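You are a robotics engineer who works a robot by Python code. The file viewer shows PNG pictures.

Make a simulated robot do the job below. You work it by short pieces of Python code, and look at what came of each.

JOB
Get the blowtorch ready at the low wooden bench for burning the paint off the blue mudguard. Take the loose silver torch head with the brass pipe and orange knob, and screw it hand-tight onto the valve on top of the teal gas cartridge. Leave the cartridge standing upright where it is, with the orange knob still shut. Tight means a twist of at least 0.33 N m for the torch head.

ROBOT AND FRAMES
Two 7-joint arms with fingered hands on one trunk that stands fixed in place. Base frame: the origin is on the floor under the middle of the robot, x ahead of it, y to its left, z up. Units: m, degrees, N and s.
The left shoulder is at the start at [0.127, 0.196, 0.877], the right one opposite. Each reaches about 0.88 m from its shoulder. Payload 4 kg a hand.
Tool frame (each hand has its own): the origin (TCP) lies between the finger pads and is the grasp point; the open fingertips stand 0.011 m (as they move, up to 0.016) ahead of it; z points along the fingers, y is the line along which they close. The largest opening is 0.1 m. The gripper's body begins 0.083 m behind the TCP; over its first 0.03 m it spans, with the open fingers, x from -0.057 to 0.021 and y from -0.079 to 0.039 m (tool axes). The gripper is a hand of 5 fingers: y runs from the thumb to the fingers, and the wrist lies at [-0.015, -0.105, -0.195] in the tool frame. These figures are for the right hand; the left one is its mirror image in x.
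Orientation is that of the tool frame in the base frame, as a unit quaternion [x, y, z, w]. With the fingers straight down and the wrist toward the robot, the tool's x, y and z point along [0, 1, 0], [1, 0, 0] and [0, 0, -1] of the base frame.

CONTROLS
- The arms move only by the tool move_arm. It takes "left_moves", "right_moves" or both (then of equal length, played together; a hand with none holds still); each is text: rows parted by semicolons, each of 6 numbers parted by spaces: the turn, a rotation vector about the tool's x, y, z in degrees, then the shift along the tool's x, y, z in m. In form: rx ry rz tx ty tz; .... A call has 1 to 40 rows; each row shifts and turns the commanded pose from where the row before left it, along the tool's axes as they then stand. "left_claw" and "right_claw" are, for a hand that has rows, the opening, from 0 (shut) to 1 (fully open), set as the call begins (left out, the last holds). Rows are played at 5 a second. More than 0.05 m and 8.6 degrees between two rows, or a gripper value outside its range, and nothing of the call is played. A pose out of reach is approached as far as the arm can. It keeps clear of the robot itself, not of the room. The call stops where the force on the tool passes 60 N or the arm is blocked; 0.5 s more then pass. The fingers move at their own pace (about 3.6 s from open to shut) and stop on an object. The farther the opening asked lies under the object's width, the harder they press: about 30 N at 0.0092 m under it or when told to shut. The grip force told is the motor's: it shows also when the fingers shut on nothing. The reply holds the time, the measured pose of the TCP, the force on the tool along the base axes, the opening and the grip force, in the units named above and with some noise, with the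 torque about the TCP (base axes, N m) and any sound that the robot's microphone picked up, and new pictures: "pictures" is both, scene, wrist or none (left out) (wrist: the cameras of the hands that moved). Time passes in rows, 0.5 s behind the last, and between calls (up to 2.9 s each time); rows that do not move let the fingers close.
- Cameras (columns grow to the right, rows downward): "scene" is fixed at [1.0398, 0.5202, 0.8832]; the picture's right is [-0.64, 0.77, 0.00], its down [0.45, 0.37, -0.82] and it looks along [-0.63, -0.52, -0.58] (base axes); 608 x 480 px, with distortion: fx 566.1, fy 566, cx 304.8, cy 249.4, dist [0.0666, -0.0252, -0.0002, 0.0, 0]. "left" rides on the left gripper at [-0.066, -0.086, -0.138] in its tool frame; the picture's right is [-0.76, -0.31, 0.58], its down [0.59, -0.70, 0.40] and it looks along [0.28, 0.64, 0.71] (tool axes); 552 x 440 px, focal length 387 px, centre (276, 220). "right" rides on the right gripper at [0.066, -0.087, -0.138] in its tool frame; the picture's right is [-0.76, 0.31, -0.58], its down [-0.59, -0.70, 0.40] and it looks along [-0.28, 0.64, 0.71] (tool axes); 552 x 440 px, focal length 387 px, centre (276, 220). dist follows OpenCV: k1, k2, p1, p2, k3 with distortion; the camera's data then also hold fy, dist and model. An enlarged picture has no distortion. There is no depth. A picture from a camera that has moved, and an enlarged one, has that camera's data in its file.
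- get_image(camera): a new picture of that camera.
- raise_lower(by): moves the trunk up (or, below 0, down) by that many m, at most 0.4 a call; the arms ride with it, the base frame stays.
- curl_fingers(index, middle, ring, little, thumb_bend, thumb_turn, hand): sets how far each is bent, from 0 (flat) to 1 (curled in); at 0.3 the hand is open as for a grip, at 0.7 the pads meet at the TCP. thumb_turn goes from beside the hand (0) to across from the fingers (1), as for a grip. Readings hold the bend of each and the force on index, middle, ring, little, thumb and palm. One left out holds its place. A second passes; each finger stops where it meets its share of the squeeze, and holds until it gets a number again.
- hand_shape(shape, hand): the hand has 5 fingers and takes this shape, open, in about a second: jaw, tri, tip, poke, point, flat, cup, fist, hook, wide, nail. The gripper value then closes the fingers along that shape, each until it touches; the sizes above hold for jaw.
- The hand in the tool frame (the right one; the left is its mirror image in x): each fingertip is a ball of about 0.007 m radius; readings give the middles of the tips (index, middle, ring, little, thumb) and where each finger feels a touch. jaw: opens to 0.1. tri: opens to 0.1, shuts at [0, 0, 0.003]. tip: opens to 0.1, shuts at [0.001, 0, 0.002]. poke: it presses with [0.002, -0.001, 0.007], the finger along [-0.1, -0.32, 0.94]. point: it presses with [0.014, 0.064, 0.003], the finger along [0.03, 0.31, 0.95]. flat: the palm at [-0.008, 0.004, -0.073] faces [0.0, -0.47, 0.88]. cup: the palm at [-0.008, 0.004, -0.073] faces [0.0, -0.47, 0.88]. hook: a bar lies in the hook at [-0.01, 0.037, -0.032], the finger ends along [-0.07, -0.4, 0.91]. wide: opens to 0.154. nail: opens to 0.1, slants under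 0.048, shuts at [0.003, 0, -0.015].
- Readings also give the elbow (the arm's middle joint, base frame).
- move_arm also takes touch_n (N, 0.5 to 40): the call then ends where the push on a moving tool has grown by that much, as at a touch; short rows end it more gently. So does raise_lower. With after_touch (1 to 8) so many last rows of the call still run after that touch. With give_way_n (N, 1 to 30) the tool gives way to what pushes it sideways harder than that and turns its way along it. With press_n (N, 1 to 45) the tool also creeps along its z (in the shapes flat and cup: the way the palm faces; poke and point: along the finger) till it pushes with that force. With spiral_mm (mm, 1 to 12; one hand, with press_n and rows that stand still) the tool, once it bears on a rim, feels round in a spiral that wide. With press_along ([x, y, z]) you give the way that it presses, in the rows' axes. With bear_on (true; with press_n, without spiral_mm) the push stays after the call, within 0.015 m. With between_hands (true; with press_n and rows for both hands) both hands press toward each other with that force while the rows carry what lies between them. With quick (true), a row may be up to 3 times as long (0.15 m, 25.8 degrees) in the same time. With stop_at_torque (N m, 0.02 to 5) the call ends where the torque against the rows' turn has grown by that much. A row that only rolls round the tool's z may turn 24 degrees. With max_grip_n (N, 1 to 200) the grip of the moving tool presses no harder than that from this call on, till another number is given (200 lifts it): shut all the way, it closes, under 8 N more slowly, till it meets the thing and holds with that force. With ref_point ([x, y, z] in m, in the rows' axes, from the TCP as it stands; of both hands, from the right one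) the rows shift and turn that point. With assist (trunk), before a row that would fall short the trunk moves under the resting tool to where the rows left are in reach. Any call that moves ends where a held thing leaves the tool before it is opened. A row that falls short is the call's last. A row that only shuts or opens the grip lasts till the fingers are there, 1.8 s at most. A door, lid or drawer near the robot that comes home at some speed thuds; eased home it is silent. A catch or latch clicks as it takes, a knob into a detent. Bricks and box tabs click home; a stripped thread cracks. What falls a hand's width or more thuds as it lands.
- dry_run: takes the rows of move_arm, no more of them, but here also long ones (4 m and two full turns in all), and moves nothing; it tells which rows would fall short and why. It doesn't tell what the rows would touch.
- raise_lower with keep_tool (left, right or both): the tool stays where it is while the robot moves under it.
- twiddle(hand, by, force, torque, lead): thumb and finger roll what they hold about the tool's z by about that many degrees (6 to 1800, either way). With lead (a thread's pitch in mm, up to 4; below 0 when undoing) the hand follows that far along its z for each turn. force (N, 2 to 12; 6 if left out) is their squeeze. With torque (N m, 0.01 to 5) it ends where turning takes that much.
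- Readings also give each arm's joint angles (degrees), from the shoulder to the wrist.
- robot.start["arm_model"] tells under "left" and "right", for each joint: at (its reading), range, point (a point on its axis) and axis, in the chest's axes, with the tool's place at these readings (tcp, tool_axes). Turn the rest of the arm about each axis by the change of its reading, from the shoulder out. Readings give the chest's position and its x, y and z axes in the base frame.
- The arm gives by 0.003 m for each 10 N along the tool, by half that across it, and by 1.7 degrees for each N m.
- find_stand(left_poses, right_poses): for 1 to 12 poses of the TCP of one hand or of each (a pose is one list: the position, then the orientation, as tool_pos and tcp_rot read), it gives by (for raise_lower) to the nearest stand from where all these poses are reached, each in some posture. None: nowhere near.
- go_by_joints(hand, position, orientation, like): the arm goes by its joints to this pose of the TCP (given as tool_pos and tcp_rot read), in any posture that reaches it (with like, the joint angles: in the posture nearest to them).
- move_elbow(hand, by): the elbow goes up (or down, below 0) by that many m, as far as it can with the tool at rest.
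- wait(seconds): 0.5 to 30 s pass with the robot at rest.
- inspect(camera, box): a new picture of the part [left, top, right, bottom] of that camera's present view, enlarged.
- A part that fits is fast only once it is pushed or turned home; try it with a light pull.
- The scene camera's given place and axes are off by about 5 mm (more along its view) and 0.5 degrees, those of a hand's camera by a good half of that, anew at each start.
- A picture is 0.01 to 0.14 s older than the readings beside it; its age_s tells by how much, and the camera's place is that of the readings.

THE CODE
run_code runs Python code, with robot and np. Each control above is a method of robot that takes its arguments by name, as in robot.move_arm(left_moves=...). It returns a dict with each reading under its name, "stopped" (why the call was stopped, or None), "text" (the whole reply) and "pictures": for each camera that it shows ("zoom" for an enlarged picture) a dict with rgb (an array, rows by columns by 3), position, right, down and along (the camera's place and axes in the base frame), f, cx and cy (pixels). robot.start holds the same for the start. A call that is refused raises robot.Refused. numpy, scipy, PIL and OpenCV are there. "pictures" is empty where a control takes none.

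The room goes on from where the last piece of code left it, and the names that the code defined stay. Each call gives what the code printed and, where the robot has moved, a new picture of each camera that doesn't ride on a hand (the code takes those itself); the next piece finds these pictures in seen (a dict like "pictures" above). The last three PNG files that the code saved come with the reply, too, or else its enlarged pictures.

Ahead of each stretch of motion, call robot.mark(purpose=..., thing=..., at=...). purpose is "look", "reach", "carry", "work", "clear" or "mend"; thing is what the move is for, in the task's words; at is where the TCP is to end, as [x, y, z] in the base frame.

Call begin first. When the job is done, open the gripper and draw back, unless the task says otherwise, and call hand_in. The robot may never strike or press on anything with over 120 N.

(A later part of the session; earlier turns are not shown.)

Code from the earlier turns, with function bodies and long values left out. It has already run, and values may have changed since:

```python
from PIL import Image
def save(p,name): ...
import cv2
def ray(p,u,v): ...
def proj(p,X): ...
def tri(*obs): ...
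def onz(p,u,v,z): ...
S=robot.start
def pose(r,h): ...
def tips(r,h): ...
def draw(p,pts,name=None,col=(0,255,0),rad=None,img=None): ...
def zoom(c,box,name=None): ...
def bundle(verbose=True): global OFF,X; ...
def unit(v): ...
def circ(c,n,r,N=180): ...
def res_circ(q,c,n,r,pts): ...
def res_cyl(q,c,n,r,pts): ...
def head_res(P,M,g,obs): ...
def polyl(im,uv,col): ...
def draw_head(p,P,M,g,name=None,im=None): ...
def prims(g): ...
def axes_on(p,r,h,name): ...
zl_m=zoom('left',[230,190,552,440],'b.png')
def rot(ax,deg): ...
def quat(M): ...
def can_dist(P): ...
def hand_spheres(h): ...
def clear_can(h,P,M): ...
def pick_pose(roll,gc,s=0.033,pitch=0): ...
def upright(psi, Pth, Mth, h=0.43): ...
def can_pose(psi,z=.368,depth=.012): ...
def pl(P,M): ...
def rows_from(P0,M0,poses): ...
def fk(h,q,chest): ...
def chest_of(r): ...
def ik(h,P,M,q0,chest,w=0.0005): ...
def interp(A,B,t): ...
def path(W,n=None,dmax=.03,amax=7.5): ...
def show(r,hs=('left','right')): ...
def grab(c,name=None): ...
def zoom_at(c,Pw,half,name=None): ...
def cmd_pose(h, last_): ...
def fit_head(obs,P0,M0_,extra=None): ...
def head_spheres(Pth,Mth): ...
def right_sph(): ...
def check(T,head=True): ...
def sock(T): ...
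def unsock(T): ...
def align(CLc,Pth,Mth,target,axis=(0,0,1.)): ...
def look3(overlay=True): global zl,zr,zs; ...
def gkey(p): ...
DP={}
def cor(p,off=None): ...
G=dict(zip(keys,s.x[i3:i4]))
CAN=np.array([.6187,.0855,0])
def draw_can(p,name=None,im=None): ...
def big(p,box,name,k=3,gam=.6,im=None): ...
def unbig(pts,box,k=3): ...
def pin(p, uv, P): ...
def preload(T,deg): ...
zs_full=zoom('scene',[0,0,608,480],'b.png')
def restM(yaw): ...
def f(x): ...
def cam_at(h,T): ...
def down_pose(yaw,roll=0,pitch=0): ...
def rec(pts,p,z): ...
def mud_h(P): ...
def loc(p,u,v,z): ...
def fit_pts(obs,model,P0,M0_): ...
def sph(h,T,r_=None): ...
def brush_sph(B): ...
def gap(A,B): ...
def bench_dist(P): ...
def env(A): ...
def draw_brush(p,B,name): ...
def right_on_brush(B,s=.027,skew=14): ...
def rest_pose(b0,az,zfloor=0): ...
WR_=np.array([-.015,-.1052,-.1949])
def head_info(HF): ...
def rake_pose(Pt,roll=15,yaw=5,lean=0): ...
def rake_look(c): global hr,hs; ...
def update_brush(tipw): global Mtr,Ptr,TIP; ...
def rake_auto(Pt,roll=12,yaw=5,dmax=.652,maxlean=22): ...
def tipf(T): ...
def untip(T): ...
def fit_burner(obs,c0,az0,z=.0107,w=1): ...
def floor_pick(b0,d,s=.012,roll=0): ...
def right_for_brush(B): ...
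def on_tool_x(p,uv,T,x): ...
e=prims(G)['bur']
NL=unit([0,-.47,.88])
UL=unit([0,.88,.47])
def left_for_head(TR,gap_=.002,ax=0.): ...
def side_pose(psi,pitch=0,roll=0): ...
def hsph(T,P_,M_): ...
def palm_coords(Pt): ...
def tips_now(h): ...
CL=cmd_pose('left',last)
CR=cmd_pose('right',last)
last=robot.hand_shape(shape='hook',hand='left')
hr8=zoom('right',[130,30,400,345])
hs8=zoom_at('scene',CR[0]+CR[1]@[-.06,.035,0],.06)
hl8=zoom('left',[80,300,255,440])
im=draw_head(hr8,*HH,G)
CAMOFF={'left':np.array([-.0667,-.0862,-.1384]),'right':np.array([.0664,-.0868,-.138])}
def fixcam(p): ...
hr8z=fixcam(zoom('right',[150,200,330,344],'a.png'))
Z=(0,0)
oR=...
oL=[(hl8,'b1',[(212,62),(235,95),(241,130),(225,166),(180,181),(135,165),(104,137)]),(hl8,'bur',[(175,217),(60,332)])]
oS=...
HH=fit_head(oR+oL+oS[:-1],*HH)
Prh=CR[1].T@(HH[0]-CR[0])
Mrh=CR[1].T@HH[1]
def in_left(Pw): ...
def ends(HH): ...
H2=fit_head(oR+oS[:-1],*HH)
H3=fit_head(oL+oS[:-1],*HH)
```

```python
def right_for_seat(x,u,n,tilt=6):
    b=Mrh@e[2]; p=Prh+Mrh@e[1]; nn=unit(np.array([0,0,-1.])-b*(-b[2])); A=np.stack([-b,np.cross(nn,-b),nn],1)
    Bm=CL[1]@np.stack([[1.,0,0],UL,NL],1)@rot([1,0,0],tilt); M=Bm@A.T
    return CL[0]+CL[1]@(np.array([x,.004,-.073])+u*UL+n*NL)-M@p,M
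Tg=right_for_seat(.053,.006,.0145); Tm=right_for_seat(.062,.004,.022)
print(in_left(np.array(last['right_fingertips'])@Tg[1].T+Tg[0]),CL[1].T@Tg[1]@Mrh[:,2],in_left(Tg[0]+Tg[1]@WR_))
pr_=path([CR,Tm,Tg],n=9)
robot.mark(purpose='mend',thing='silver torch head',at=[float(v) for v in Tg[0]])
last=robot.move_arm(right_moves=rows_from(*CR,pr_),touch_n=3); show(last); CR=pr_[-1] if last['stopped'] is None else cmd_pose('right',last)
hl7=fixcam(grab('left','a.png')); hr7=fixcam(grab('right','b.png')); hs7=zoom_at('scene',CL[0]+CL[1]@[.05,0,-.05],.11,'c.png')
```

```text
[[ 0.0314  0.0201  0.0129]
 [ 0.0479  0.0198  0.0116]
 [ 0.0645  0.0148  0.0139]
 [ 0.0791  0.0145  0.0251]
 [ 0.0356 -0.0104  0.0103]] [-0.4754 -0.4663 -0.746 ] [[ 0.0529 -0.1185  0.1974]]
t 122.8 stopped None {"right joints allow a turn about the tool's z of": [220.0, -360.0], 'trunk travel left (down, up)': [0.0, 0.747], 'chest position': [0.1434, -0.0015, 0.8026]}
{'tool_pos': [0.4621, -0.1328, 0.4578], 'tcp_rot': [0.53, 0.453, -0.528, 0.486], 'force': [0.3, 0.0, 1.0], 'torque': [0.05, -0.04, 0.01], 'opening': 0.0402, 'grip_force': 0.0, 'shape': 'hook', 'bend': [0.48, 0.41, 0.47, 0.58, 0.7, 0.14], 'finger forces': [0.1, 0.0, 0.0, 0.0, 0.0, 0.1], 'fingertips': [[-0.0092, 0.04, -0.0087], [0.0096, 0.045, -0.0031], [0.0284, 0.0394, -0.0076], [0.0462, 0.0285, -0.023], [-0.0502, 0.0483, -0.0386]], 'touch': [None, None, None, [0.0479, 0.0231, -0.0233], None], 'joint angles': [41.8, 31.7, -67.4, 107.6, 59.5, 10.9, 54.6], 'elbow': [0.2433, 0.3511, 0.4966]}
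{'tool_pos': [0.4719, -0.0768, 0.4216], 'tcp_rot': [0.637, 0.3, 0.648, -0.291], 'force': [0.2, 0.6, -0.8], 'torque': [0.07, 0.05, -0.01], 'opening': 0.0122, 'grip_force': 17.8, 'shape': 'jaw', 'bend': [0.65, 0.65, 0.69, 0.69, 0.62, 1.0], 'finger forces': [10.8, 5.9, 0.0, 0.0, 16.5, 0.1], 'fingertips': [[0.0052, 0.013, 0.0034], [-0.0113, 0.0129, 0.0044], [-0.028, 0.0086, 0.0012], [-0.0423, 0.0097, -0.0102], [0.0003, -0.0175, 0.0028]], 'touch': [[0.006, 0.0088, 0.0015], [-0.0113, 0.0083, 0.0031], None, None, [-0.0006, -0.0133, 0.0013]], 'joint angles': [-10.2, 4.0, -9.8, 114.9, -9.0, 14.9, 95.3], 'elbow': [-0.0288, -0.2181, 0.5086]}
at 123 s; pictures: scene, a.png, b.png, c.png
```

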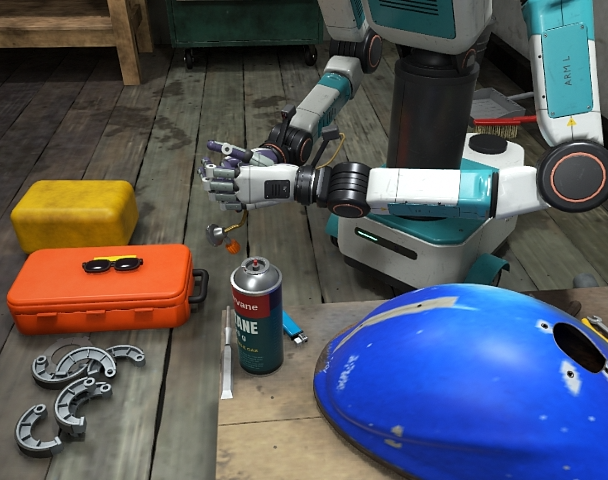

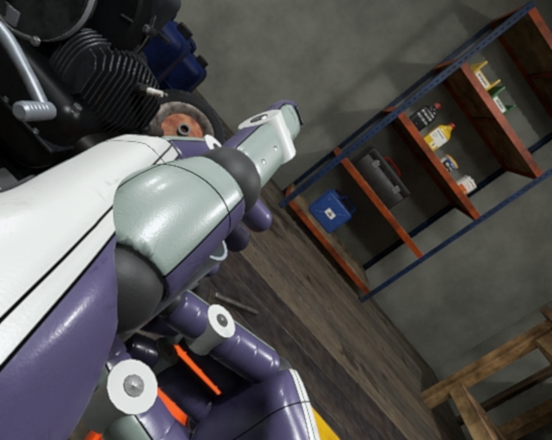

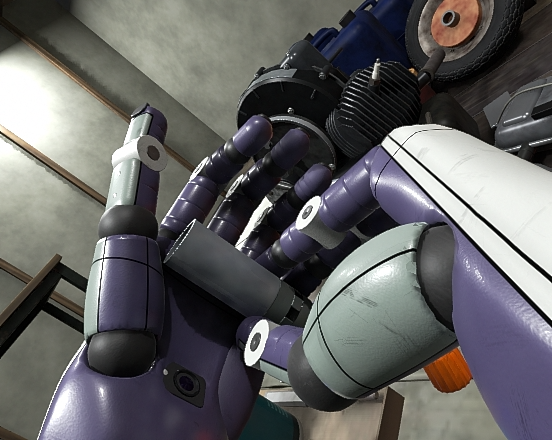

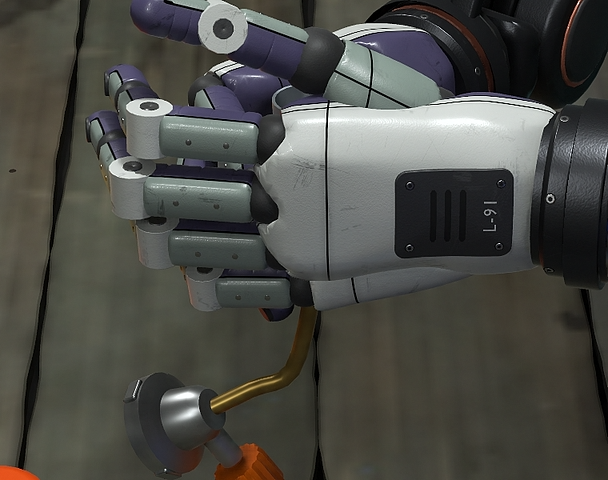

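```python
last=robot.move_arm(left_moves='; '.join(['0 0 0 0 0 0']*12),left_claw=0.0,max_grip_n=8); show(last); print(palm_coords(last['left_fingertips']))
hl7=fixcam(grab('left','a.png')); hr7=fixcam(zoom('right',[110,130,380,400],'b.png')); hs7=zoom_at('scene',CL[0]+CL[1]@[.05,0,-.05],.11,'c.png')
```

```text
t 130.0 stopped None {"left joints allow a turn about the tool's z of": [360.0, -160.0], 'trunk travel left (down, up)': [0.0, 0.747], 'chest position': [0.1435, -0.0014, 0.8026]}
{'tool_pos': [0.4637, -0.1334, 0.4596], 'tcp_rot': [0.531, 0.451, -0.529, 0.486], 'force': [3.7, -2.6, 0.5], 'mean force': [3.45, -1.58, 0.27], 'torque': [-0.06, -0.15, -0.09], 'opening': 0.0146, 'grip_force': 7.9, 'shape': 'hook', 'bend': [0.97, 0.98, 0.74, 0.61, 0.78, 0.13], 'finger forces': [0.2, 0.1, 0.0, 0.0, 0.0, 0.1], 'fingertips': [[-0.0061, -0.0099, -0.0436], [0.01, -0.0121, -0.0437], [0.0277, 0.0109, -0.0177], [0.047, 0.0255, -0.0237], [-0.0385, 0.0517, -0.0428]], 'touch': [None, None, [0.028, 0.0062, -0.0195], [0.0478, 0.0211, -0.0232], None], 'joint angles': [42.5, 31.7, -68.0, 107.4, 59.3, 11.4, 55.0], 'elbow': [0.2458, 0.3555, 0.5006]}
{'tool_pos': [0.4716, -0.0769, 0.4217], 'tcp_rot': [0.637, 0.298, 0.649, -0.29], 'force': [-4.4, 1.9, -0.8], 'mean force': [-3.35, 1.6, -1.23], 'torque': [-0.01, 0.0, -0.14], 'opening': 0.0109, 'grip_force': 18.1, 'shape': 'jaw', 'bend': [0.66, 0.66, 0.69, 0.69, 0.62, 1.0], 'finger forces': [11.3, 6.6, 0.0, 0.0, 17.6, 0.0], 'fingertips': [[0.0059, 0.0113, 0.0029], [-0.0096, 0.0112, 0.004], [-0.028, 0.0086, 0.0012], [-0.0423, 0.0097, -0.0102], [-0.0004, -0.0173, 0.0032]], 'touch': [[0.0059, 0.0085, 0.0029], [-0.0104, 0.0088, 0.0032], None, None, [0.0005, -0.0132, 0.0026]], 'joint angles': [-10.4, 3.8, -9.7, 114.9, -9.0, 14.9, 95.2], 'elbow':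 [-0.0325, -0.2149, 0.5044]}
[[-0.0061  0.0016  0.0325]
 [ 0.01   -0.0004  0.0334]
 [ 0.0277  0.0321  0.0455]
 [ 0.047   0.0422  0.0334]
 [-0.0385  0.0563  0.0042]]
at 130 s; pictures: scene, a.png, b.png, c.png
```

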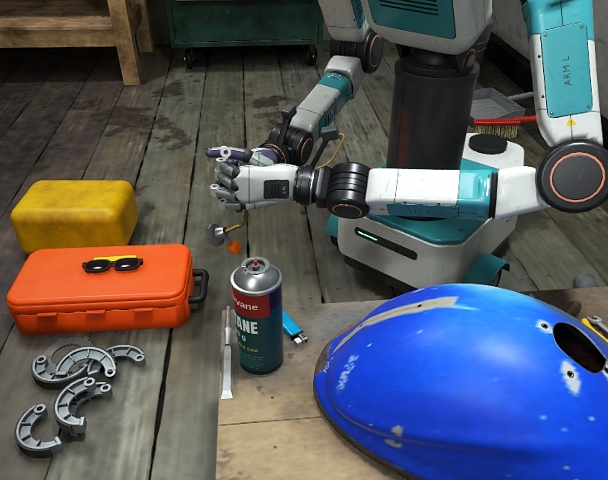

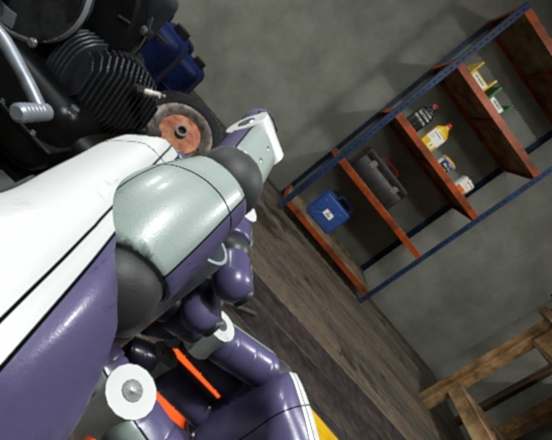

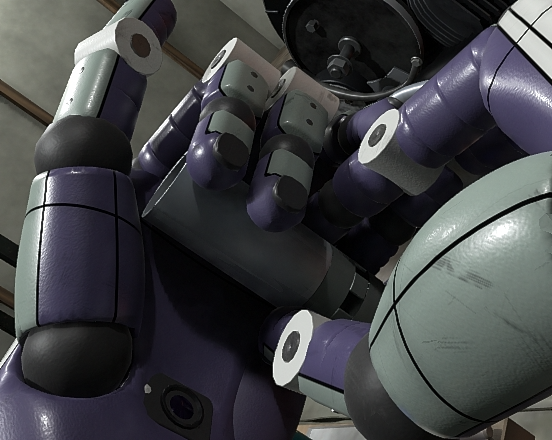

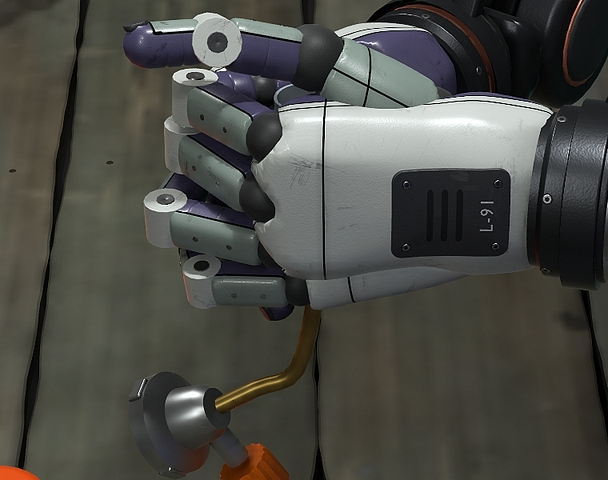

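```python
last=robot.move_arm(left_moves='; '.join(['0 0 0 0 0 0']*4),left_claw=0.0,max_grip_n=16); show(last); print(palm_coords(last['left_fingertips']))
hl7=fixcam(grab('left','a.png')); hr7=fixcam(zoom('right',[110,130,380,400],'b.png')); hs7=zoom_at('scene',CL[0]+CL[1]@[.05,0,-.05],.11,'c.png')
```

```text
t 131.3 stopped None {"left joints allow a turn about the tool's z of": [360.0, -160.0], 'trunk travel left (down, up)': [0.0, 0.747], 'chest position': [0.1428, -0.0017, 0.8026]}
{'tool_pos': [0.462, -0.1335, 0.4597], 'tcp_rot': [0.532, 0.45, -0.527, 0.486], 'force': [4.3, -4.6, 1.1], 'mean force': [4.61, -2.54, 0.12], 'torque': [-0.08, -0.19, -0.11], 'opening': 0.0138, 'grip_force': 16.1, 'shape': 'hook', 'bend': [0.99, 0.99, 0.74, 0.62, 0.78, 0.13], 'finger forces': [0.5, 0.0, 0.0, 0.1, 0.0, 0.0], 'fingertips': [[-0.0065, -0.0115, -0.0463], [0.0099, -0.0135, -0.0457], [0.0269, 0.0102, -0.0192], [0.047, 0.0255, -0.0237], [-0.0385, 0.0517, -0.0428]], 'touch': [[-0.0073, -0.0044, -0.0503], None, [0.028, 0.0052, -0.02], [0.0482, 0.0206, -0.0232], None], 'joint angles': [42.5, 31.7, -68.0, 107.4, 59.3, 11.5, 55.0], 'elbow': [0.2458, 0.3518, 0.4973]}
{'tool_pos': [0.4702, -0.0784, 0.4208], 'tcp_rot': [0.637, 0.298, 0.649, -0.29], 'force': [-4.9, 2.8, -0.9], 'mean force': [-4.72, 2.51, -1.1], 'torque': [-0.03, 0.02, -0.19], 'opening': 0.0109, 'grip_force': 18.6, 'shape': 'jaw', 'bend': [0.66, 0.66, 0.69, 0.69, 0.62, 1.0], 'finger forces': [11.2, 6.8, 0.1, 0.0, 18.0, 0.0], 'fingertips': [[0.0059, 0.0113, 0.0029], [-0.0096, 0.0112, 0.004], [-0.028, 0.0086, 0.0012], [-0.0423, 0.0097, -0.0102], [-0.0004, -0.0173, 0.0032]], 'touch': [[0.0064, 0.0072, 0.0036], [-0.0097, 0.0084, 0.0036], None, None, [-0.0001, -0.0124, 0.0017]], 'joint angles': [-10.4, 3.7, -9.8, 114.9, -9.0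, 14.9, 95.1], 'elbow': [-0.0314, -0.2117, 0.5039]}
[[-0.0065 -0.0011  0.0309]
 [ 0.0099 -0.0026  0.0323]
 [ 0.0269  0.0308  0.0445]
 [ 0.047   0.0422  0.0334]
 [-0.0385  0.0563  0.0042]]
at 131 s; pictures: scene, a.png, b.png, c.png
```

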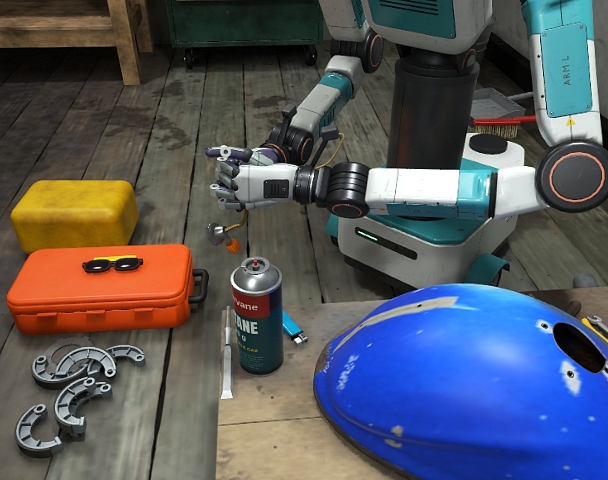

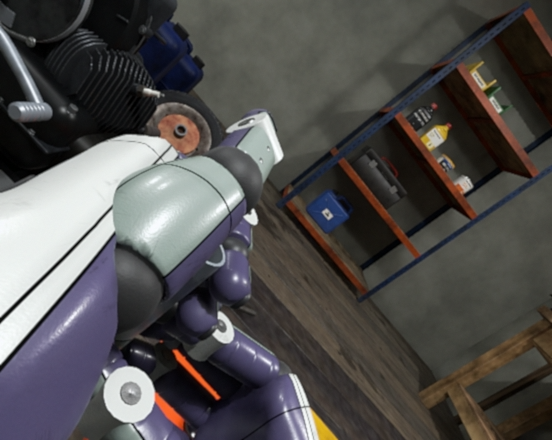

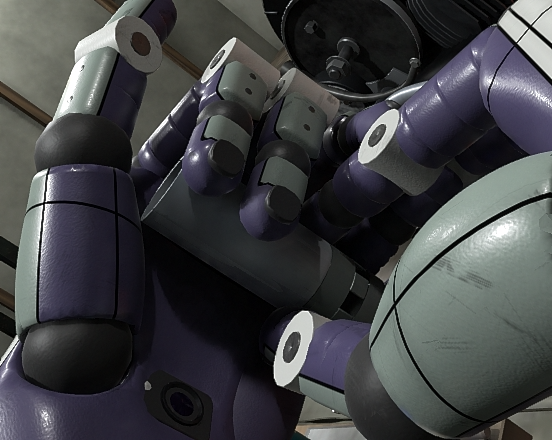

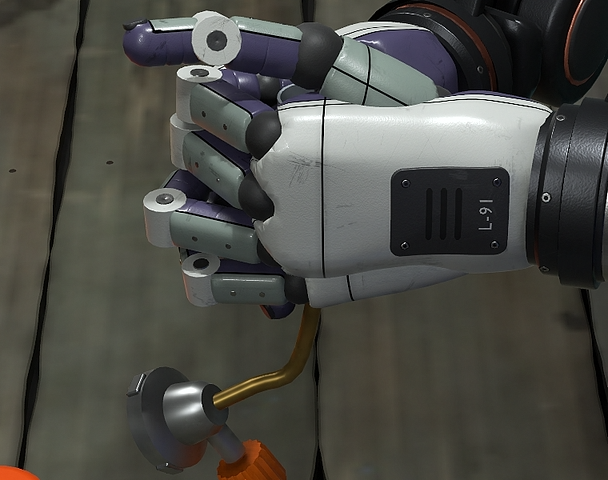

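```python
last=robot.move_arm(left_moves='; '.join(['0 0 0 0 0 0']*6),left_claw=1.0); show(last); print(palm_coords(last['left_fingertips']))
hr9=fixcam(zoom('right',[150,200,330,344])); draw_head(hr9,CR[0]+CR[1]@Prh,CR[1]@Mrh,G,'a.png'); hs9=zoom_at('scene',CR[0]+CR[1]@[-.06,.035,0],.06); draw_head(hs9,CR[0]+CR[1]@Prh,CR[1]@Mrh,G,'b.png')
zc=zoom_at('scene',X['valve'],.045); draw_can(zc,'c.png')
```

```text
t 133.6 stopped None {"left joints allow a turn about the tool's z of": [360.0, -160.0], 'trunk travel left (down, up)': [0.0, 0.747], 'chest position': [0.1434, -0.0015, 0.8026]}
{'tool_pos': [0.462, -0.1338, 0.4599], 'tcp_rot': [0.532, 0.45, -0.527, 0.486], 'force': [0.3, -0.1, 0.4], 'mean force': [1.41, -0.24, 0.03], 'torque': [0.0, 0.02, -0.02], 'opening': 0.04, 'grip_force': 0.1, 'shape': 'hook', 'bend': [0.49, 0.42, 0.47, 0.58, 0.73, 0.13], 'finger forces': [0.0, 0.0, 0.1, 0.1, 0.1, 0.0], 'fingertips': [[-0.0077, 0.0406, -0.0089], [0.01, 0.0435, -0.0025], [0.0292, 0.0387, -0.0079], [0.0474, 0.0297, -0.0225], [-0.0496, 0.0468, -0.0381]], 'joint angles': [42.4, 31.6, -68.0, 107.4, 59.2, 11.4, 54.9], 'elbow': [0.2458, 0.3518, 0.4973]}
{'tool_pos': [0.4724, -0.0767, 0.4207], 'tcp_rot': [0.637, 0.299, 0.648, -0.292], 'force': [-0.5, -0.2, -1.4], 'mean force': [-1.26, 0.49, -0.94], 'torque': [-0.02, 0.05, -0.02], 'opening': 0.011, 'grip_force': 18.4, 'shape': 'jaw', 'bend': [0.66, 0.65, 0.69, 0.69, 0.64, 1.0], 'finger forces': [11.6, 5.3, 0.1, 0.0, 16.7, 0.1], 'fingertips': [[0.0059, 0.0113, 0.0029], [-0.0102, 0.0122, 0.0033], [-0.028, 0.0086, 0.0012], [-0.0423, 0.0097, -0.0102], [-0.0006, -0.0187, 0.0033]], 'touch': [[0.0063, 0.0081, 0.0029], [-0.0119, 0.0089, 0.0026], None, None, [-0.0005, -0.0136, 0.002]], 'joint angles': [-10.1, 4.1, -9.8, 114.8, -8.9, 14.9, 95.3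], 'elbow': [-0.0324, -0.2142, 0.508]}
[[-0.0077  0.0625  0.0393]
 [ 0.01    0.0681  0.0436]
 [ 0.0292  0.0613  0.0411]
 [ 0.0474  0.0465  0.0324]
 [-0.0496  0.0542  0.0106]]
at 134 s; pictures: scene, a.png, b.png, c.png
```

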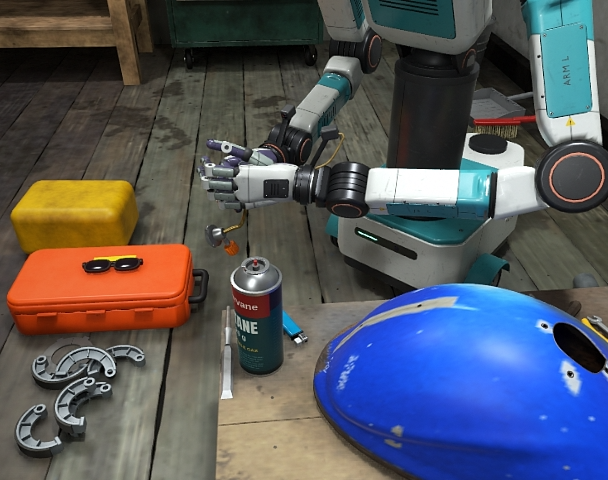

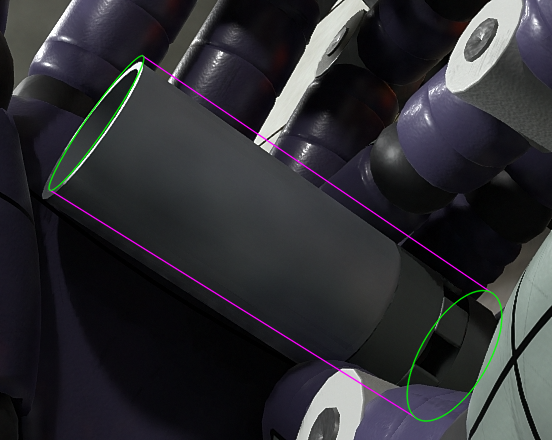

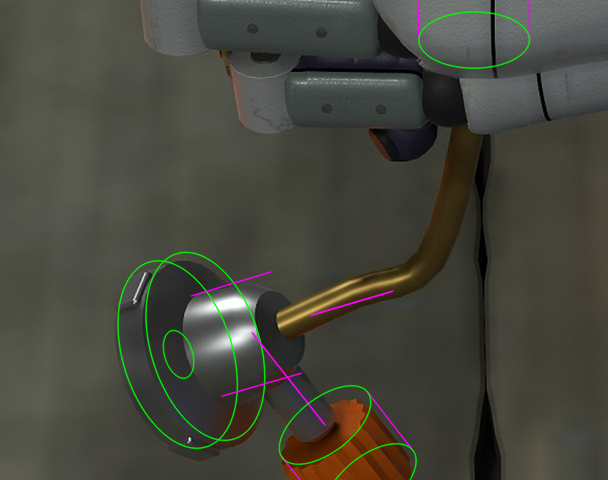

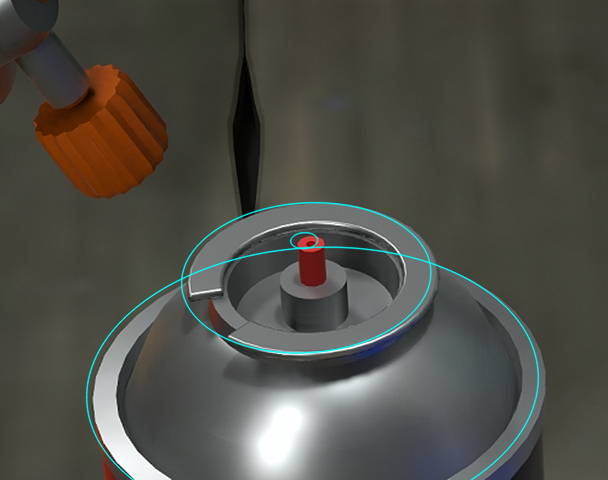

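```python
v=onz(cor(zc),311,242,.4375); print(v); CAN[:2]=v[:2]; X['valve']=v
CL=cmd_pose('left',last); CR=cmd_pose('right',last); ch=chest_of(last)
def can_pose_L(psi,z=.362,depth=.012):
    zt=np.array([np.cos(np.radians(psi)),np.sin(np.radians(psi)),0]); x=np.array([0,0,-1.]); M=np.stack([x,np.cross(zt,x),zt],1)
    return CAN+[0,0,z]+depth*zt,M
def arm_sph(h,q):
    pts=fk(h,q,ch)[2]; return np.array([pts[3]+(pts[5]-pts[3])*t for t in np.linspace(0,1,8)]),np.full(8,.05)
for psiL in (0,-15,-30):
    TL_=can_pose_L(psiL); ql,e1,a1=ik('left',*TL_,np.array([25,10,-30,80,30,20,60.]),ch)
    print(psiL,ql.round(0),a1.round(1),fk('left',ql,ch)[2][[3,5]].round(2).tolist(),env(sph('left',TL_)),env(arm_sph('left',ql)),[(p,round(gap(sph('left',TL_),sph('right',upright(p,Prh,Mrh,.433))),3)) for p in(120,90,70,55,40,25)])
    print(robot.dry_run(left_moves=rows_from(*CL,[(TL_[0]-.07*TL_[1][:,2],TL_[1]),TL_]))['text'])
print(robot.dry_run(right_moves=rows_from(*CR,[(CR[0]+[0,-.1,0],CR[1]),(CR[0]+[.1,-.1,.15],CR[1])]+[upright(p,Prh,Mrh,.433) for p in(90,100,110,115,120,125,130,110,90,70,55,40)]))['text'])
zs0=dict(zs_full); 
C,r_=sph('left',can_pose_L(-15)); im=None
for c_,rr in zip(C,r_): im=draw(cor(zs_full),[c_],rad=rr,img=im)
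Image.fromarray(cv2.resize(im[200:440,200:480],None,fx=2.5,fy=2.5)).save('a.png')
im=None
for c_,rr in zip(C,r_): im=draw(cor(zl_m),[c_],rad=rr,img=im)
Image.fromarray(im).save('b.png')
```

```text
[0.6181 0.0866 0.4375]
left rms 0.00023 dP [-0.0016  0.0019 -0.0013] dR [-0.097   0.5772  0.3691]
right rms 0.00023 dP [-0.0014 -0.0005 -0.0004] dR [-0.1437 -0.3839 -0.1582]
0 [ 22. -23.  -6.  73.  49.  52.  25.] 0.0 [[0.15, 0.06, 0.48], [0.44, -0.02, 0.35]] [-0.012  0.014  0.055] [0.127 0.137 0.078] [(120, 0.082), (90, 0.079), (70, 0.075), (55, 0.045), (40, 0.025), (25, 0.026)]
every row is in reach
left fingertips at the last pose, as now bent (base frame): [[0.621, 0.127, 0.37], [0.627, 0.131, 0.352], [0.622, 0.126, 0.333], [0.607, 0.116, 0.315], [0.591, 0.134, 0.412]]
-15 [ 16. -21.  -3.  82.  37.  33.  36.] 0.0 [[0.12, 0.07, 0.47], [0.41, 0.03, 0.35]] [-0.012  0.004  0.055] [0.127 0.104 0.065] [(120, 0.084), (90, 0.08), (70, 0.079), (55, 0.075), (40, 0.045), (25, 0.025)]
every row is in reach
left fingertips at the last pose, as now bent (base frame): [[0.631, 0.124, 0.37], [0.638, 0.127, 0.352], [0.632, 0.123, 0.333], [0.615, 0.117, 0.315], [0.604, 0.139, 0.412]]
-30 [ 15. -10.  -7.  87.  34.  21.  47.] 0.0 [[0.11, 0.13, 0.46], [0.41, 0.09, 0.35]] [-0.012 -0.007  0.051] [0.127 0.066 0.051] [(120, 0.08), (90, 0.082), (70, 0.079), (55, 0.079), (40, 0.075), (25, 0.045)]
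every row is in reach
left fingertips at the last pose, as now bent (base frame): [[0.641, 0.12, 0.37], [0.648, 0.12, 0.352], [0.641, 0.118, 0.333], [0.623, 0.117, 0.315], [0.618, 0.141, 0.412]]
right hand would fall short: row 12, 13, 14 (row 12: the arm would meet the other arm; short by 0.004 m and 4.0 degrees; the last pose is in reach with the trunk moved by 0.15 m; with assist the robot looks for a place from which the rows are in reach)
right fingertips at the last pose, as now bent (base frame): [[0.642, 0.027, 0.523], [0.637, 0.04, 0.515], [0.625, 0.053, 0.509], [0.611, 0.056, 0.498], [0.623, 0.037, 0.544]]
at 134 s; pictures: scene, a.png, b.png
```

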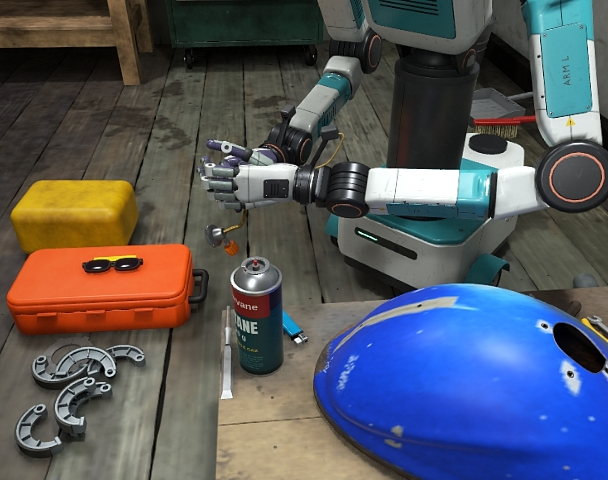

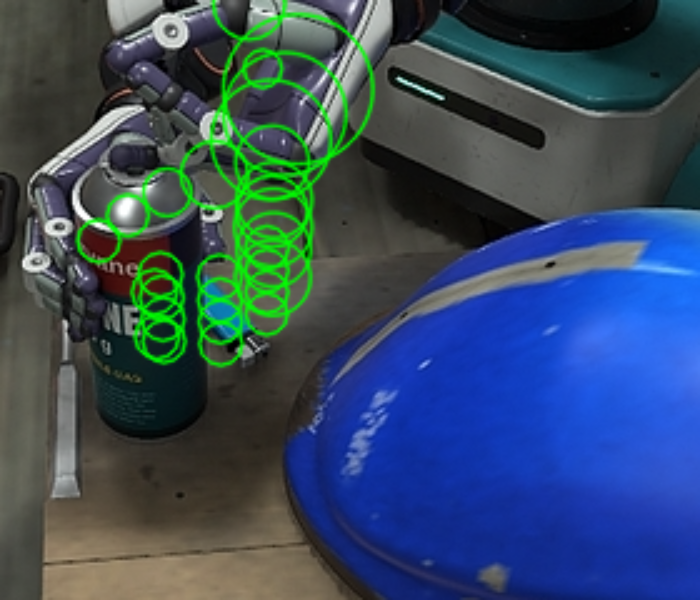

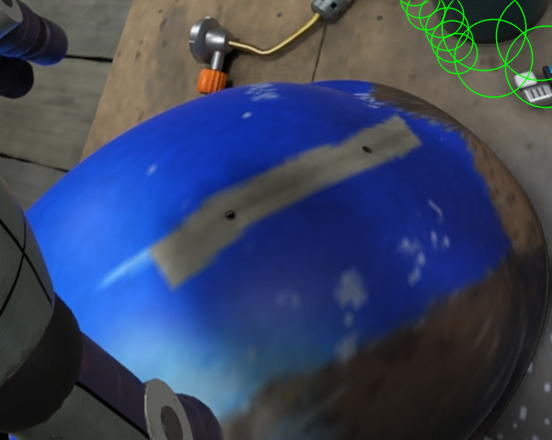

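```python
PSI_L=-22; PSI0=126
TLc=can_pose_L(PSI_L); t_=can_pose_L(-12); preL=(t_[0]-.068*t_[1][:,2]+[0,0,.008],t_[1])
T1=upright(PSI0,Prh,Mrh,.468)
WL=[CL,(CL[0]+CL[1]@(-.05*NL+.008*UL),CL[1]),(np.array([.52,.03,.41]),interp(CL,preL,.6)[1]),preL]
def rs(T): return (T[0]+T[1]@Prh,T[1])
def urs(T): return (T[0]-T[1]@Prh,T[1])
WR=[rs(CR),(np.array([.56,-.125,.39]),interp(CR,T1,.25)[1]),(np.array([.615,-.04,.465]),interp(CR,T1,.75)[1]),rs(T1)]
pr_=[CR]*4+[urs(T) for T in path(WR,dmax=.016,amax=6)]; pl_=path(WL,n=14); pl_+=[pl_[-1]]*(len(pr_)-14)
cs=np.array([np.r_[env(sph('left',a_)),env(hsph(b_,Prh,Mrh)),env(sph('right',b_)),gap(sph('left',a_),sph('right',b_)),gap(sph('left',a_),hsph(b_,Prh,Mrh))] for a_,b_ in zip(pl_,pr_)]); print(len(pl_),cs.min(0)); print(cs[:,-2:].T)
d=robot.dry_run(left_moves=rows_from(*CL,pl_+[TLc]*7),right_moves=rows_from(*CR,pr_+[upright(p,Prh,Mrh,.433) for p in(PSI0,110,90,70,55,40,30)]))['text']; print(d)
im=None
for T in (preL,TLc):
    C,r_=sph('left',T)
    for c_,rr in zip(C,r_): im=draw(cor(zs_full),[c_],rad=rr,img=im)
    im=draw(cor(zs_full),np.array(S['left_fingertips'])@T[1].T+T[0],rad=.01,img=im,col=(255,0,0))
Image.fromarray(cv2.resize(im[200:440,200:480],None,fx=2.5,fy=2.5)).save('a.png')
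```

```text
28 [ 0.015  -0.005   0.063   0.029   0.139   0.1     0.062   0.189   0.153  -0.0083 -0.0226]
[[-0.0063 -0.0083  0.0131  0.0168  0.014   0.0191  0.0378  0.0647  0.0965  0.1244  0.1463  0.1664  0.18    0.1872  0.1884  0.1889  0.1885  0.1865  0.1816
   0.175   0.1684  0.1611  0.1549  0.1499  0.1464  0.1444  0.1421  0.1401]
 [ 0.0078 -0.0045 -0.0226 -0.0015  0.0128  0.0292  0.0436  0.0654  0.0791  0.0989  0.1189  0.1344  0.1416  0.1444  0.1436  0.1427  0.1384  0.1328  0.1253
   0.1167  0.1091  0.1027  0.0979  0.0948  0.0936  0.0935  0.0911  0.0895]]
every row is in reach
left fingertips at the last pose, as now bent (base frame): [[0.636, 0.122, 0.37], [0.643, 0.124, 0.352], [0.637, 0.121, 0.333], [0.619, 0.117, 0.315], [0.611, 0.14, 0.412]]
right fingertips at the last pose, as now bent (base frame): [[0.632, 0.023, 0.522], [0.629, 0.037, 0.515], [0.619, 0.052, 0.509], [0.606, 0.058, 0.497], [0.614, 0.037, 0.544]]
at 134 s; pictures: scene, a.png
```

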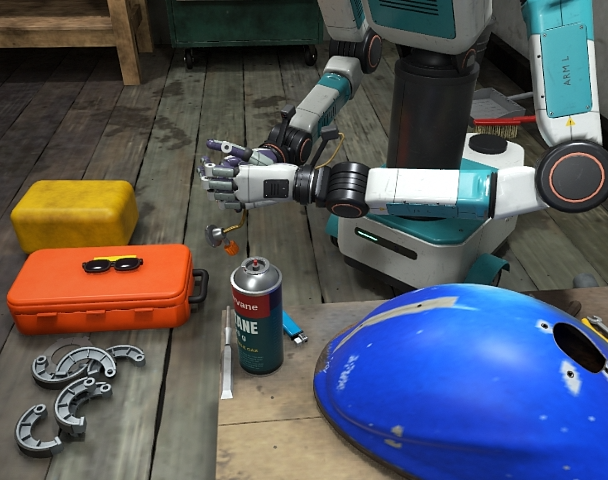

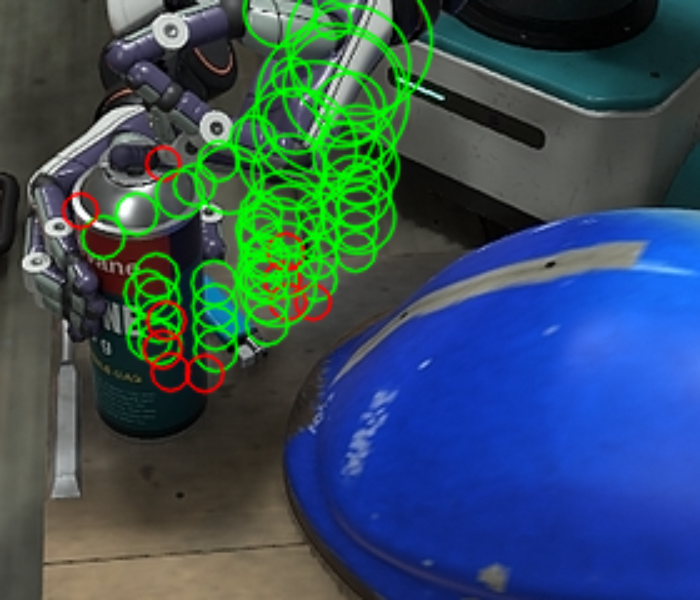

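```python
def sph_hook(T):
    C,r,n=hand_spheres('left'); C=C[:-2]; r=r[:-2]
    F=np.r_[np.array(last['left_fingertips']),[[x,.06,-.045] for x in(-.007,.011,.029)],[[.046,.047,-.055],[-.04,.02,-.055],[-.03,-.01,-.07]]]
    return np.r_[C,F]@T[1].T+T[0],np.r_[r,[.008]*5,[.012]*6]
WL=[CL,(CL[0]+CL[1]@(-.055*NL+.008*UL),CL[1]),(np.array([.50,.03,.41]),interp(CL,preL,.55)[1]),preL]
pr_=[CR]*4+[urs(T) for T in path(WR,dmax=.016,amax=6)]; pl_=path(WL,n=16); pl_+=[pl_[-1]]*(len(pr_)-16)
cs=np.array([np.r_[env(sph_hook(a_)),gap(sph_hook(a_),sph('right',b_)),gap(sph_hook(a_),hsph(b_,Prh,Mrh))] for a_,b_ in zip(pl_,pr_)]); print(cs[:17].T.round(3))
d=robot.dry_run(left_moves=rows_from(*CL,pl_),right_moves=rows_from(*CR,pr_))['text']; print(d)
assert d.startswith('every') and cs[:,0].min()>.012 and cs[1:,4].min()>0.004
robot.mark(purpose='carry',thing='silver torch head',at=[float(v) for v in T1[0]])
last=robot.move_arm(left_moves=rows_from(*CL,pl_),right_moves=rows_from(*CR,pr_)); show(last); CL=pl_[-1]; CR=pr_[-1]; print(CL[0],CR[0])
assert last['stopped'] is None
robot.mark(purpose='reach',thing='teal gas cartridge',at=[float(v) for v in TLc[0]])
print('thumb sweep',can_dist(np.array([[-.05,.048,-.039],[-.07,0,-.01],[-.045,-.059,-.004],[0,-.058,.003],[-.03,0,.01]])@CL[1].T+CL[0]))
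last=robot.hand_shape(shape='jaw',hand='left'); show(last)
hl=fixcam(grab('left')); draw_can(hl,'a.png',draw_head(hl,CR[0]+CR[1]@Prh,CR[1]@Mrh,G))
hs=zoom_at('scene',X['valve']+[0,0,.04],.08); draw_head(hs,CR[0]+CR[1]@Prh,CR[1]@Mrh,G,'b.png'); hr=fixcam(zoom('right',[150,200,330,344])); draw_head(hr,CR[0]+CR[1]@Prh,CR[1]@Mrh,G,'c.png')
```

```text
[[ 0.122  0.102  0.075  0.059  0.053  0.042  0.037  0.04   0.047  0.047  0.043  0.038  0.034  0.031  0.03   0.03   0.03 ]
 [ 0.12   0.103  0.08   0.073  0.081  0.093  0.085  0.074  0.066  0.051  0.037  0.023  0.008 -0.005 -0.009 -0.009 -0.009]
 [ 0.14   0.136  0.134  0.129  0.123  0.118  0.115  0.114  0.107  0.099  0.092  0.084  0.077  0.069  0.064  0.062  0.062]
 [ 0.001  0.008  0.026  0.041  0.058  0.074  0.085  0.104  0.129  0.159  0.186  0.206  0.217  0.219  0.215  0.213  0.218]
 [ 0.006  0.019  0.039  0.048  0.058  0.069  0.081  0.097  0.115  0.139  0.161  0.18   0.188  0.184  0.175  0.166  0.167]]
every row is in reach
left fingertips at the last pose, as now bent (base frame): [[0.563, 0.139, 0.378], [0.57, 0.142, 0.36], [0.564, 0.138, 0.341], [0.547, 0.131, 0.323], [0.535, 0.152, 0.42]]
right fingertips at the last pose, as now bent (base frame): [[0.68, 0.107, 0.557], [0.666, 0.102, 0.55], [0.653, 0.091, 0.544], [0.648, 0.077, 0.532], [0.668, 0.088, 0.579]]
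t 140.2 stopped None {"left joints allow a turn about the tool's z of": [360.0, -80.0], "right joints allow a turn about the tool's z of": [20.0, -90.0], 'trunk travel left (down, up)': [0.0, 0.747], 'chest position': [0.1419, 0.0002, 0.8037]}
{'tool_pos': [0.5643, 0.0978, 0.3703], 'tcp_rot': [0.073, 0.705, -0.074, 0.702], 'force': [-0.2, 0.7, -0.7], 'torque': [0.03, 0.04, 0.0], 'opening': 0.04, 'grip_force': 0.1, 'shape': 'hook', 'bend': [0.49, 0.42, 0.47, 0.58, 0.73, 0.13], 'finger forces': [0.0, 0.1, 0.1, 0.0, 0.0, 0.1], 'fingertips': [[-0.0077, 0.0406, -0.0089], [0.01, 0.0435, -0.0025], [0.0292, 0.0387, -0.0079], [0.0479, 0.029, -0.023], [-0.0496, 0.0468, -0.0381]], 'joint angles': [15.1, 5.5, -34.7, 91.3, 80.3, 61.5, 14.1], 'elbow': [0.105, 0.2123, 0.4566]}
{'tool_pos': [0.6745, 0.0947, 0.5625], 'tcp_rot': [-0.477, -0.301, 0.051, 0.824], 'force': [-1.1, -1.0, -0.9], 'torque': [0.03, -0.01, 0.01], 'opening': 0.0116, 'grip_force': 17.6, 'shape': 'jaw', 'bend': [0.66, 0.65, 0.69, 0.69, 0.62, 1.0], 'finger forces': [11.3, 6.0, 0.0, 0.0, 16.4, 0.1], 'fingertips': [[0.0059, 0.0113, 0.0029], [-0.011, 0.0134, 0.0041], [-0.028, 0.0086, 0.0012], [-0.0423, 0.0097, -0.0102], [0.0002, -0.017, 0.0029]], 'touch': [[0.0057, 0.0089, 0.0014], [-0.0113, 0.0089, 0.0026], None, None, [0.0003, -0.0135, 0.0018]], 'joint angles': [85.1, 10.2, -55.0, 44.6, 127.3, -81.5, 58.6], 'elbow': [0.4566, -0.2335, 0.6242]}
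[0.5633 0.0983 0.37  ] [0.6739 0.0956 0.5634]
thumb sweep [0.0726 0.0435 0.0499 0.0441 0.0115]
t 141.1 stopped None {'trunk travel left (down, up)': [0.0, 0.747], 'chest position': [0.1419, 0.0003, 0.8037]}
{'tool_pos': [0.5645, 0.0978, 0.3705], 'tcp_rot': [0.073, 0.705, -0.074, 0.702], 'force': [0.0, -0.5, -1.4], 'torque': [0.01, 0.03, 0.02], 'opening': 0.0997, 'grip_force': 0.1, 'shape': 'jaw', 'bend': [0.33, 0.3, 0.3, 0.3, 0.19, 0.84], 'finger forces': [0.0, 0.0, 0.0, 0.1, 0.0, 0.0], 'fingertips': [[-0.0059, 0.0526, 0.0005], [0.0112, 0.0567, 0.0039], [0.0275, 0.0581, -0.0003], [0.0439, 0.0542, -0.0212], [-0.0056, -0.05, 0.0052]], 'joint angles': [15.1, 5.5, -34.7, 91.4, 80.3, 61.5, 14.1], 'elbow': [0.105, 0.2123, 0.4566]}
{'tool_pos': [0.6747, 0.0948, 0.5627], 'tcp_rot': [-0.478, -0.301, 0.051, 0.824], 'force': [0.7, -0.2, -0.2], 'torque': [0.0, -0.03, 0.03], 'opening': 0.0116, 'grip_force': 17.5, 'shape': 'jaw', 'bend': [0.66, 0.65, 0.69, 0.69, 0.62, 1.0], 'finger forces': [11.4, 6.0, 0.1, 0.0, 16.4, 0.0], 'fingertips': [[0.0059, 0.0113, 0.0029], [-0.011, 0.0134, 0.0041], [-0.028, 0.0086, 0.0012], [-0.0423, 0.0097, -0.0102], [0.0002, -0.017, 0.0029]], 'touch': [[0.0055, 0.0085, 0.0019], [-0.0108, 0.0096, 0.0028], None, None, [0.0, -0.0133, 0.0032]], 'joint angles': [85.2, 10.2, -55.0, 44.5, 127.3, -81.5, 58.5], 'elbow': [0.4566, -0.2335, 0.6242]}
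at 141 s; pictures: scene, a.png, b.png, c.png
```

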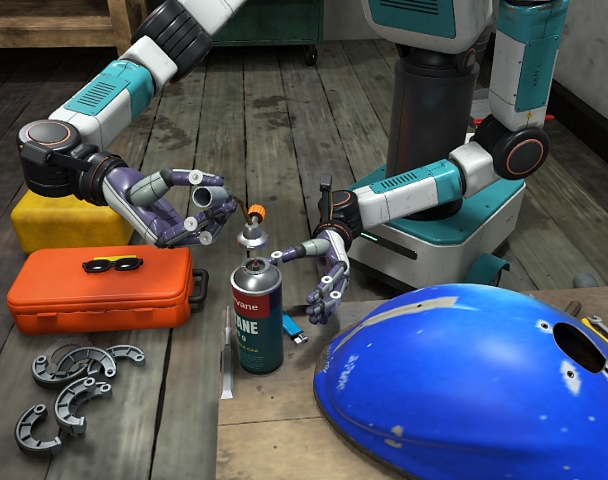

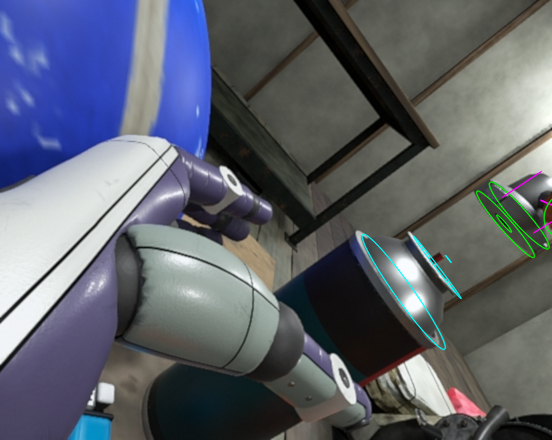

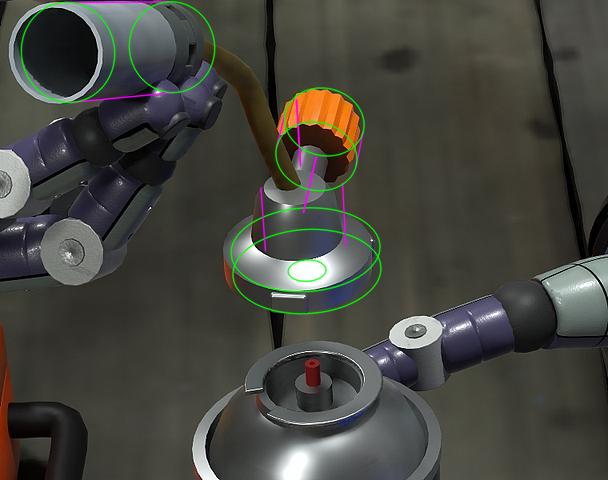

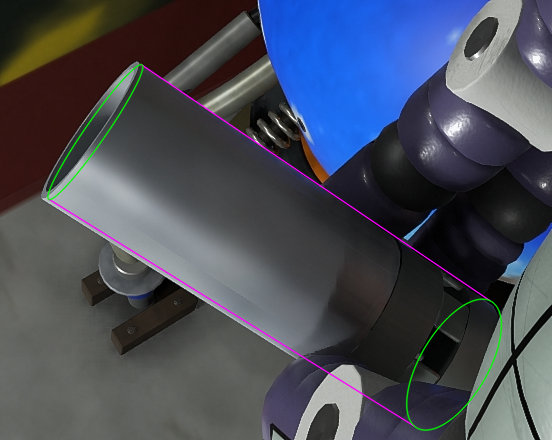

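```python
zc=zoom_at('scene',X['valve'],.045); draw_can(zc,'b.png'); zlc=fixcam(zoom_at('left',X['valve']-[0,0,.005],.05)); draw_can(zlc,'a.png'); print(tips_now('left'),DP[gkey(zlc)])
zc2=zoom('scene',[190,300,300,410],'c.png')
```

```text
[[-0.006   0.053   0.0007]
 [ 0.011   0.0568  0.004 ]
 [ 0.027   0.0579 -0.0004]
 [ 0.044   0.0536 -0.0209]
 [-0.006  -0.05    0.0062]] [-0.0017  0.0018  0.0002]
at 141 s; pictures: scene, b.png, a.png, c.png
```

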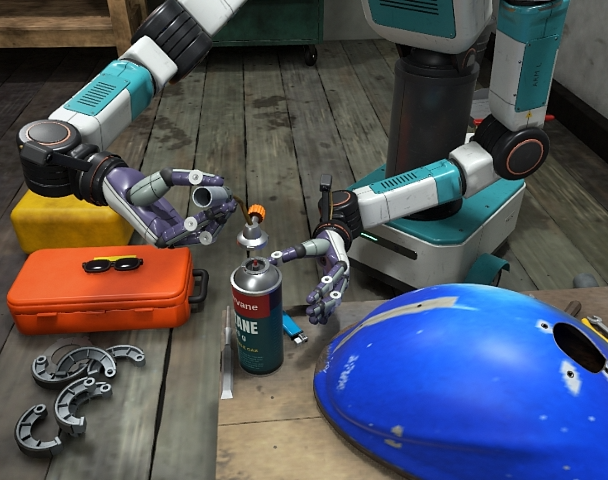

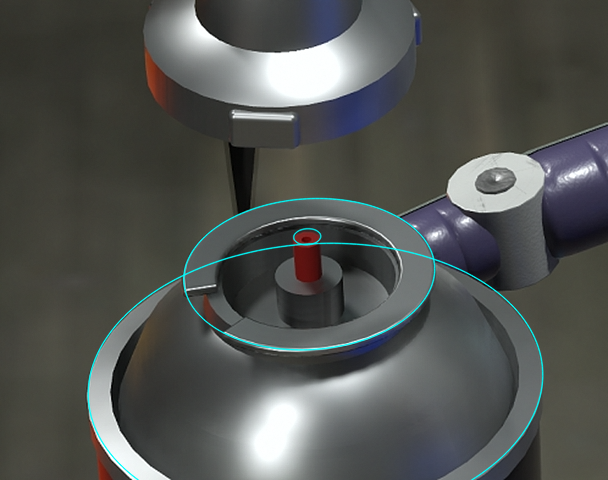

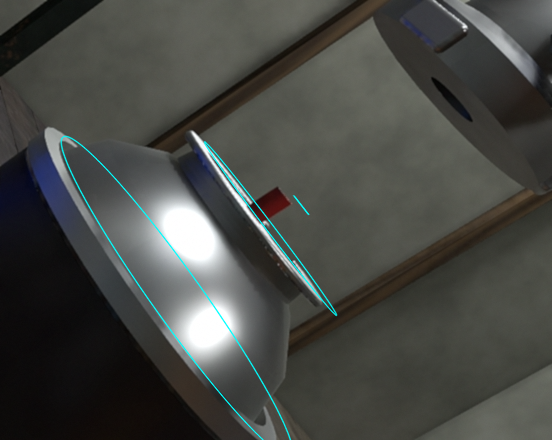

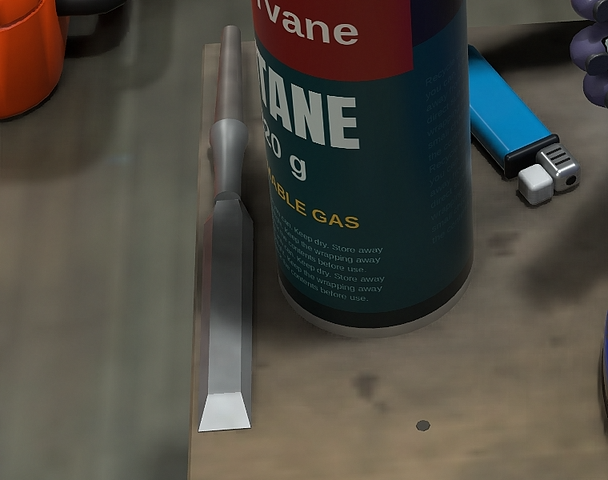

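```python
tgt=(TLc[0]+[0,.002,0],TLc[1]); pl_=[CL]+path([CL,(tgt[0]-.035*tgt[1][:,2],interp(CL,tgt,.8)[1]),tgt],n=7)
print([can_dist(np.array(S['left_fingertips'])@T[1].T+T[0]).min().round(3) for T in pl_])
robot.mark(purpose='reach',thing='teal gas cartridge',at=[float(v) for v in tgt[0]])
last=robot.move_arm(left_moves=rows_from(*CL,pl_),left_claw=1.0); show(last,['left']); CL=pl_[-1]; print(CL[0])
zlc=fixcam(zoom_at('left',X['valve']+[0,0,.008],.05)); draw_can(zlc,'a.png'); print(DP[gkey(zlc)]); grab('left','b.png')
zc=zoom_at('scene',CAN+[0,0,.38],.09); im=draw_can(zc); draw(cor(zc),np.array(last['left_fingertips'])@CL[1].T+CL[0],'c.png',rad=.007,img=im)
```

```text
[np.float64(0.042), np.float64(0.04), np.float64(0.035), np.float64(0.029), np.float64(0.022), np.float64(0.02), np.float64(0.022), np.float64(0.022)]
t 143.1 stopped None {"left joints allow a turn about the tool's z of": [360.0, -70.0], 'trunk travel left (down, up)': [0.0, 0.747], 'chest position': [0.142, 0.0003, 0.8037]}
{'tool_pos': [0.6289, 0.0851, 0.3614], 'tcp_rot': [0.135, 0.695, -0.135, 0.693], 'force': [-0.3, -0.2, 0.3], 'torque': [0.02, -0.03, 0.01], 'opening': 0.0979, 'grip_force': 0.1, 'shape': 'jaw', 'bend': [0.31, 0.3, 0.3, 0.31, 0.32, 0.98], 'finger forces': [0.0, 0.0, 0.0, 0.1, 0.1, 0.0], 'fingertips': [[-0.0071, 0.0565, 0.0002], [0.0112, 0.0567, 0.0039], [0.0289, 0.0571, -0.0004], [0.0445, 0.0526, -0.0204], [0.0003, -0.0576, 0.0033]], 'joint angles': [23.8, 8.0, -34.6, 84.6, 82.9, 50.5, 17.7], 'elbow': [0.1535, 0.2263, 0.4545]}
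[0.6292 0.0841 0.362 ]
[ 0.0003  0.0009 -0.0006]
at 143 s; pictures: scene, a.png, b.png, c.png
```

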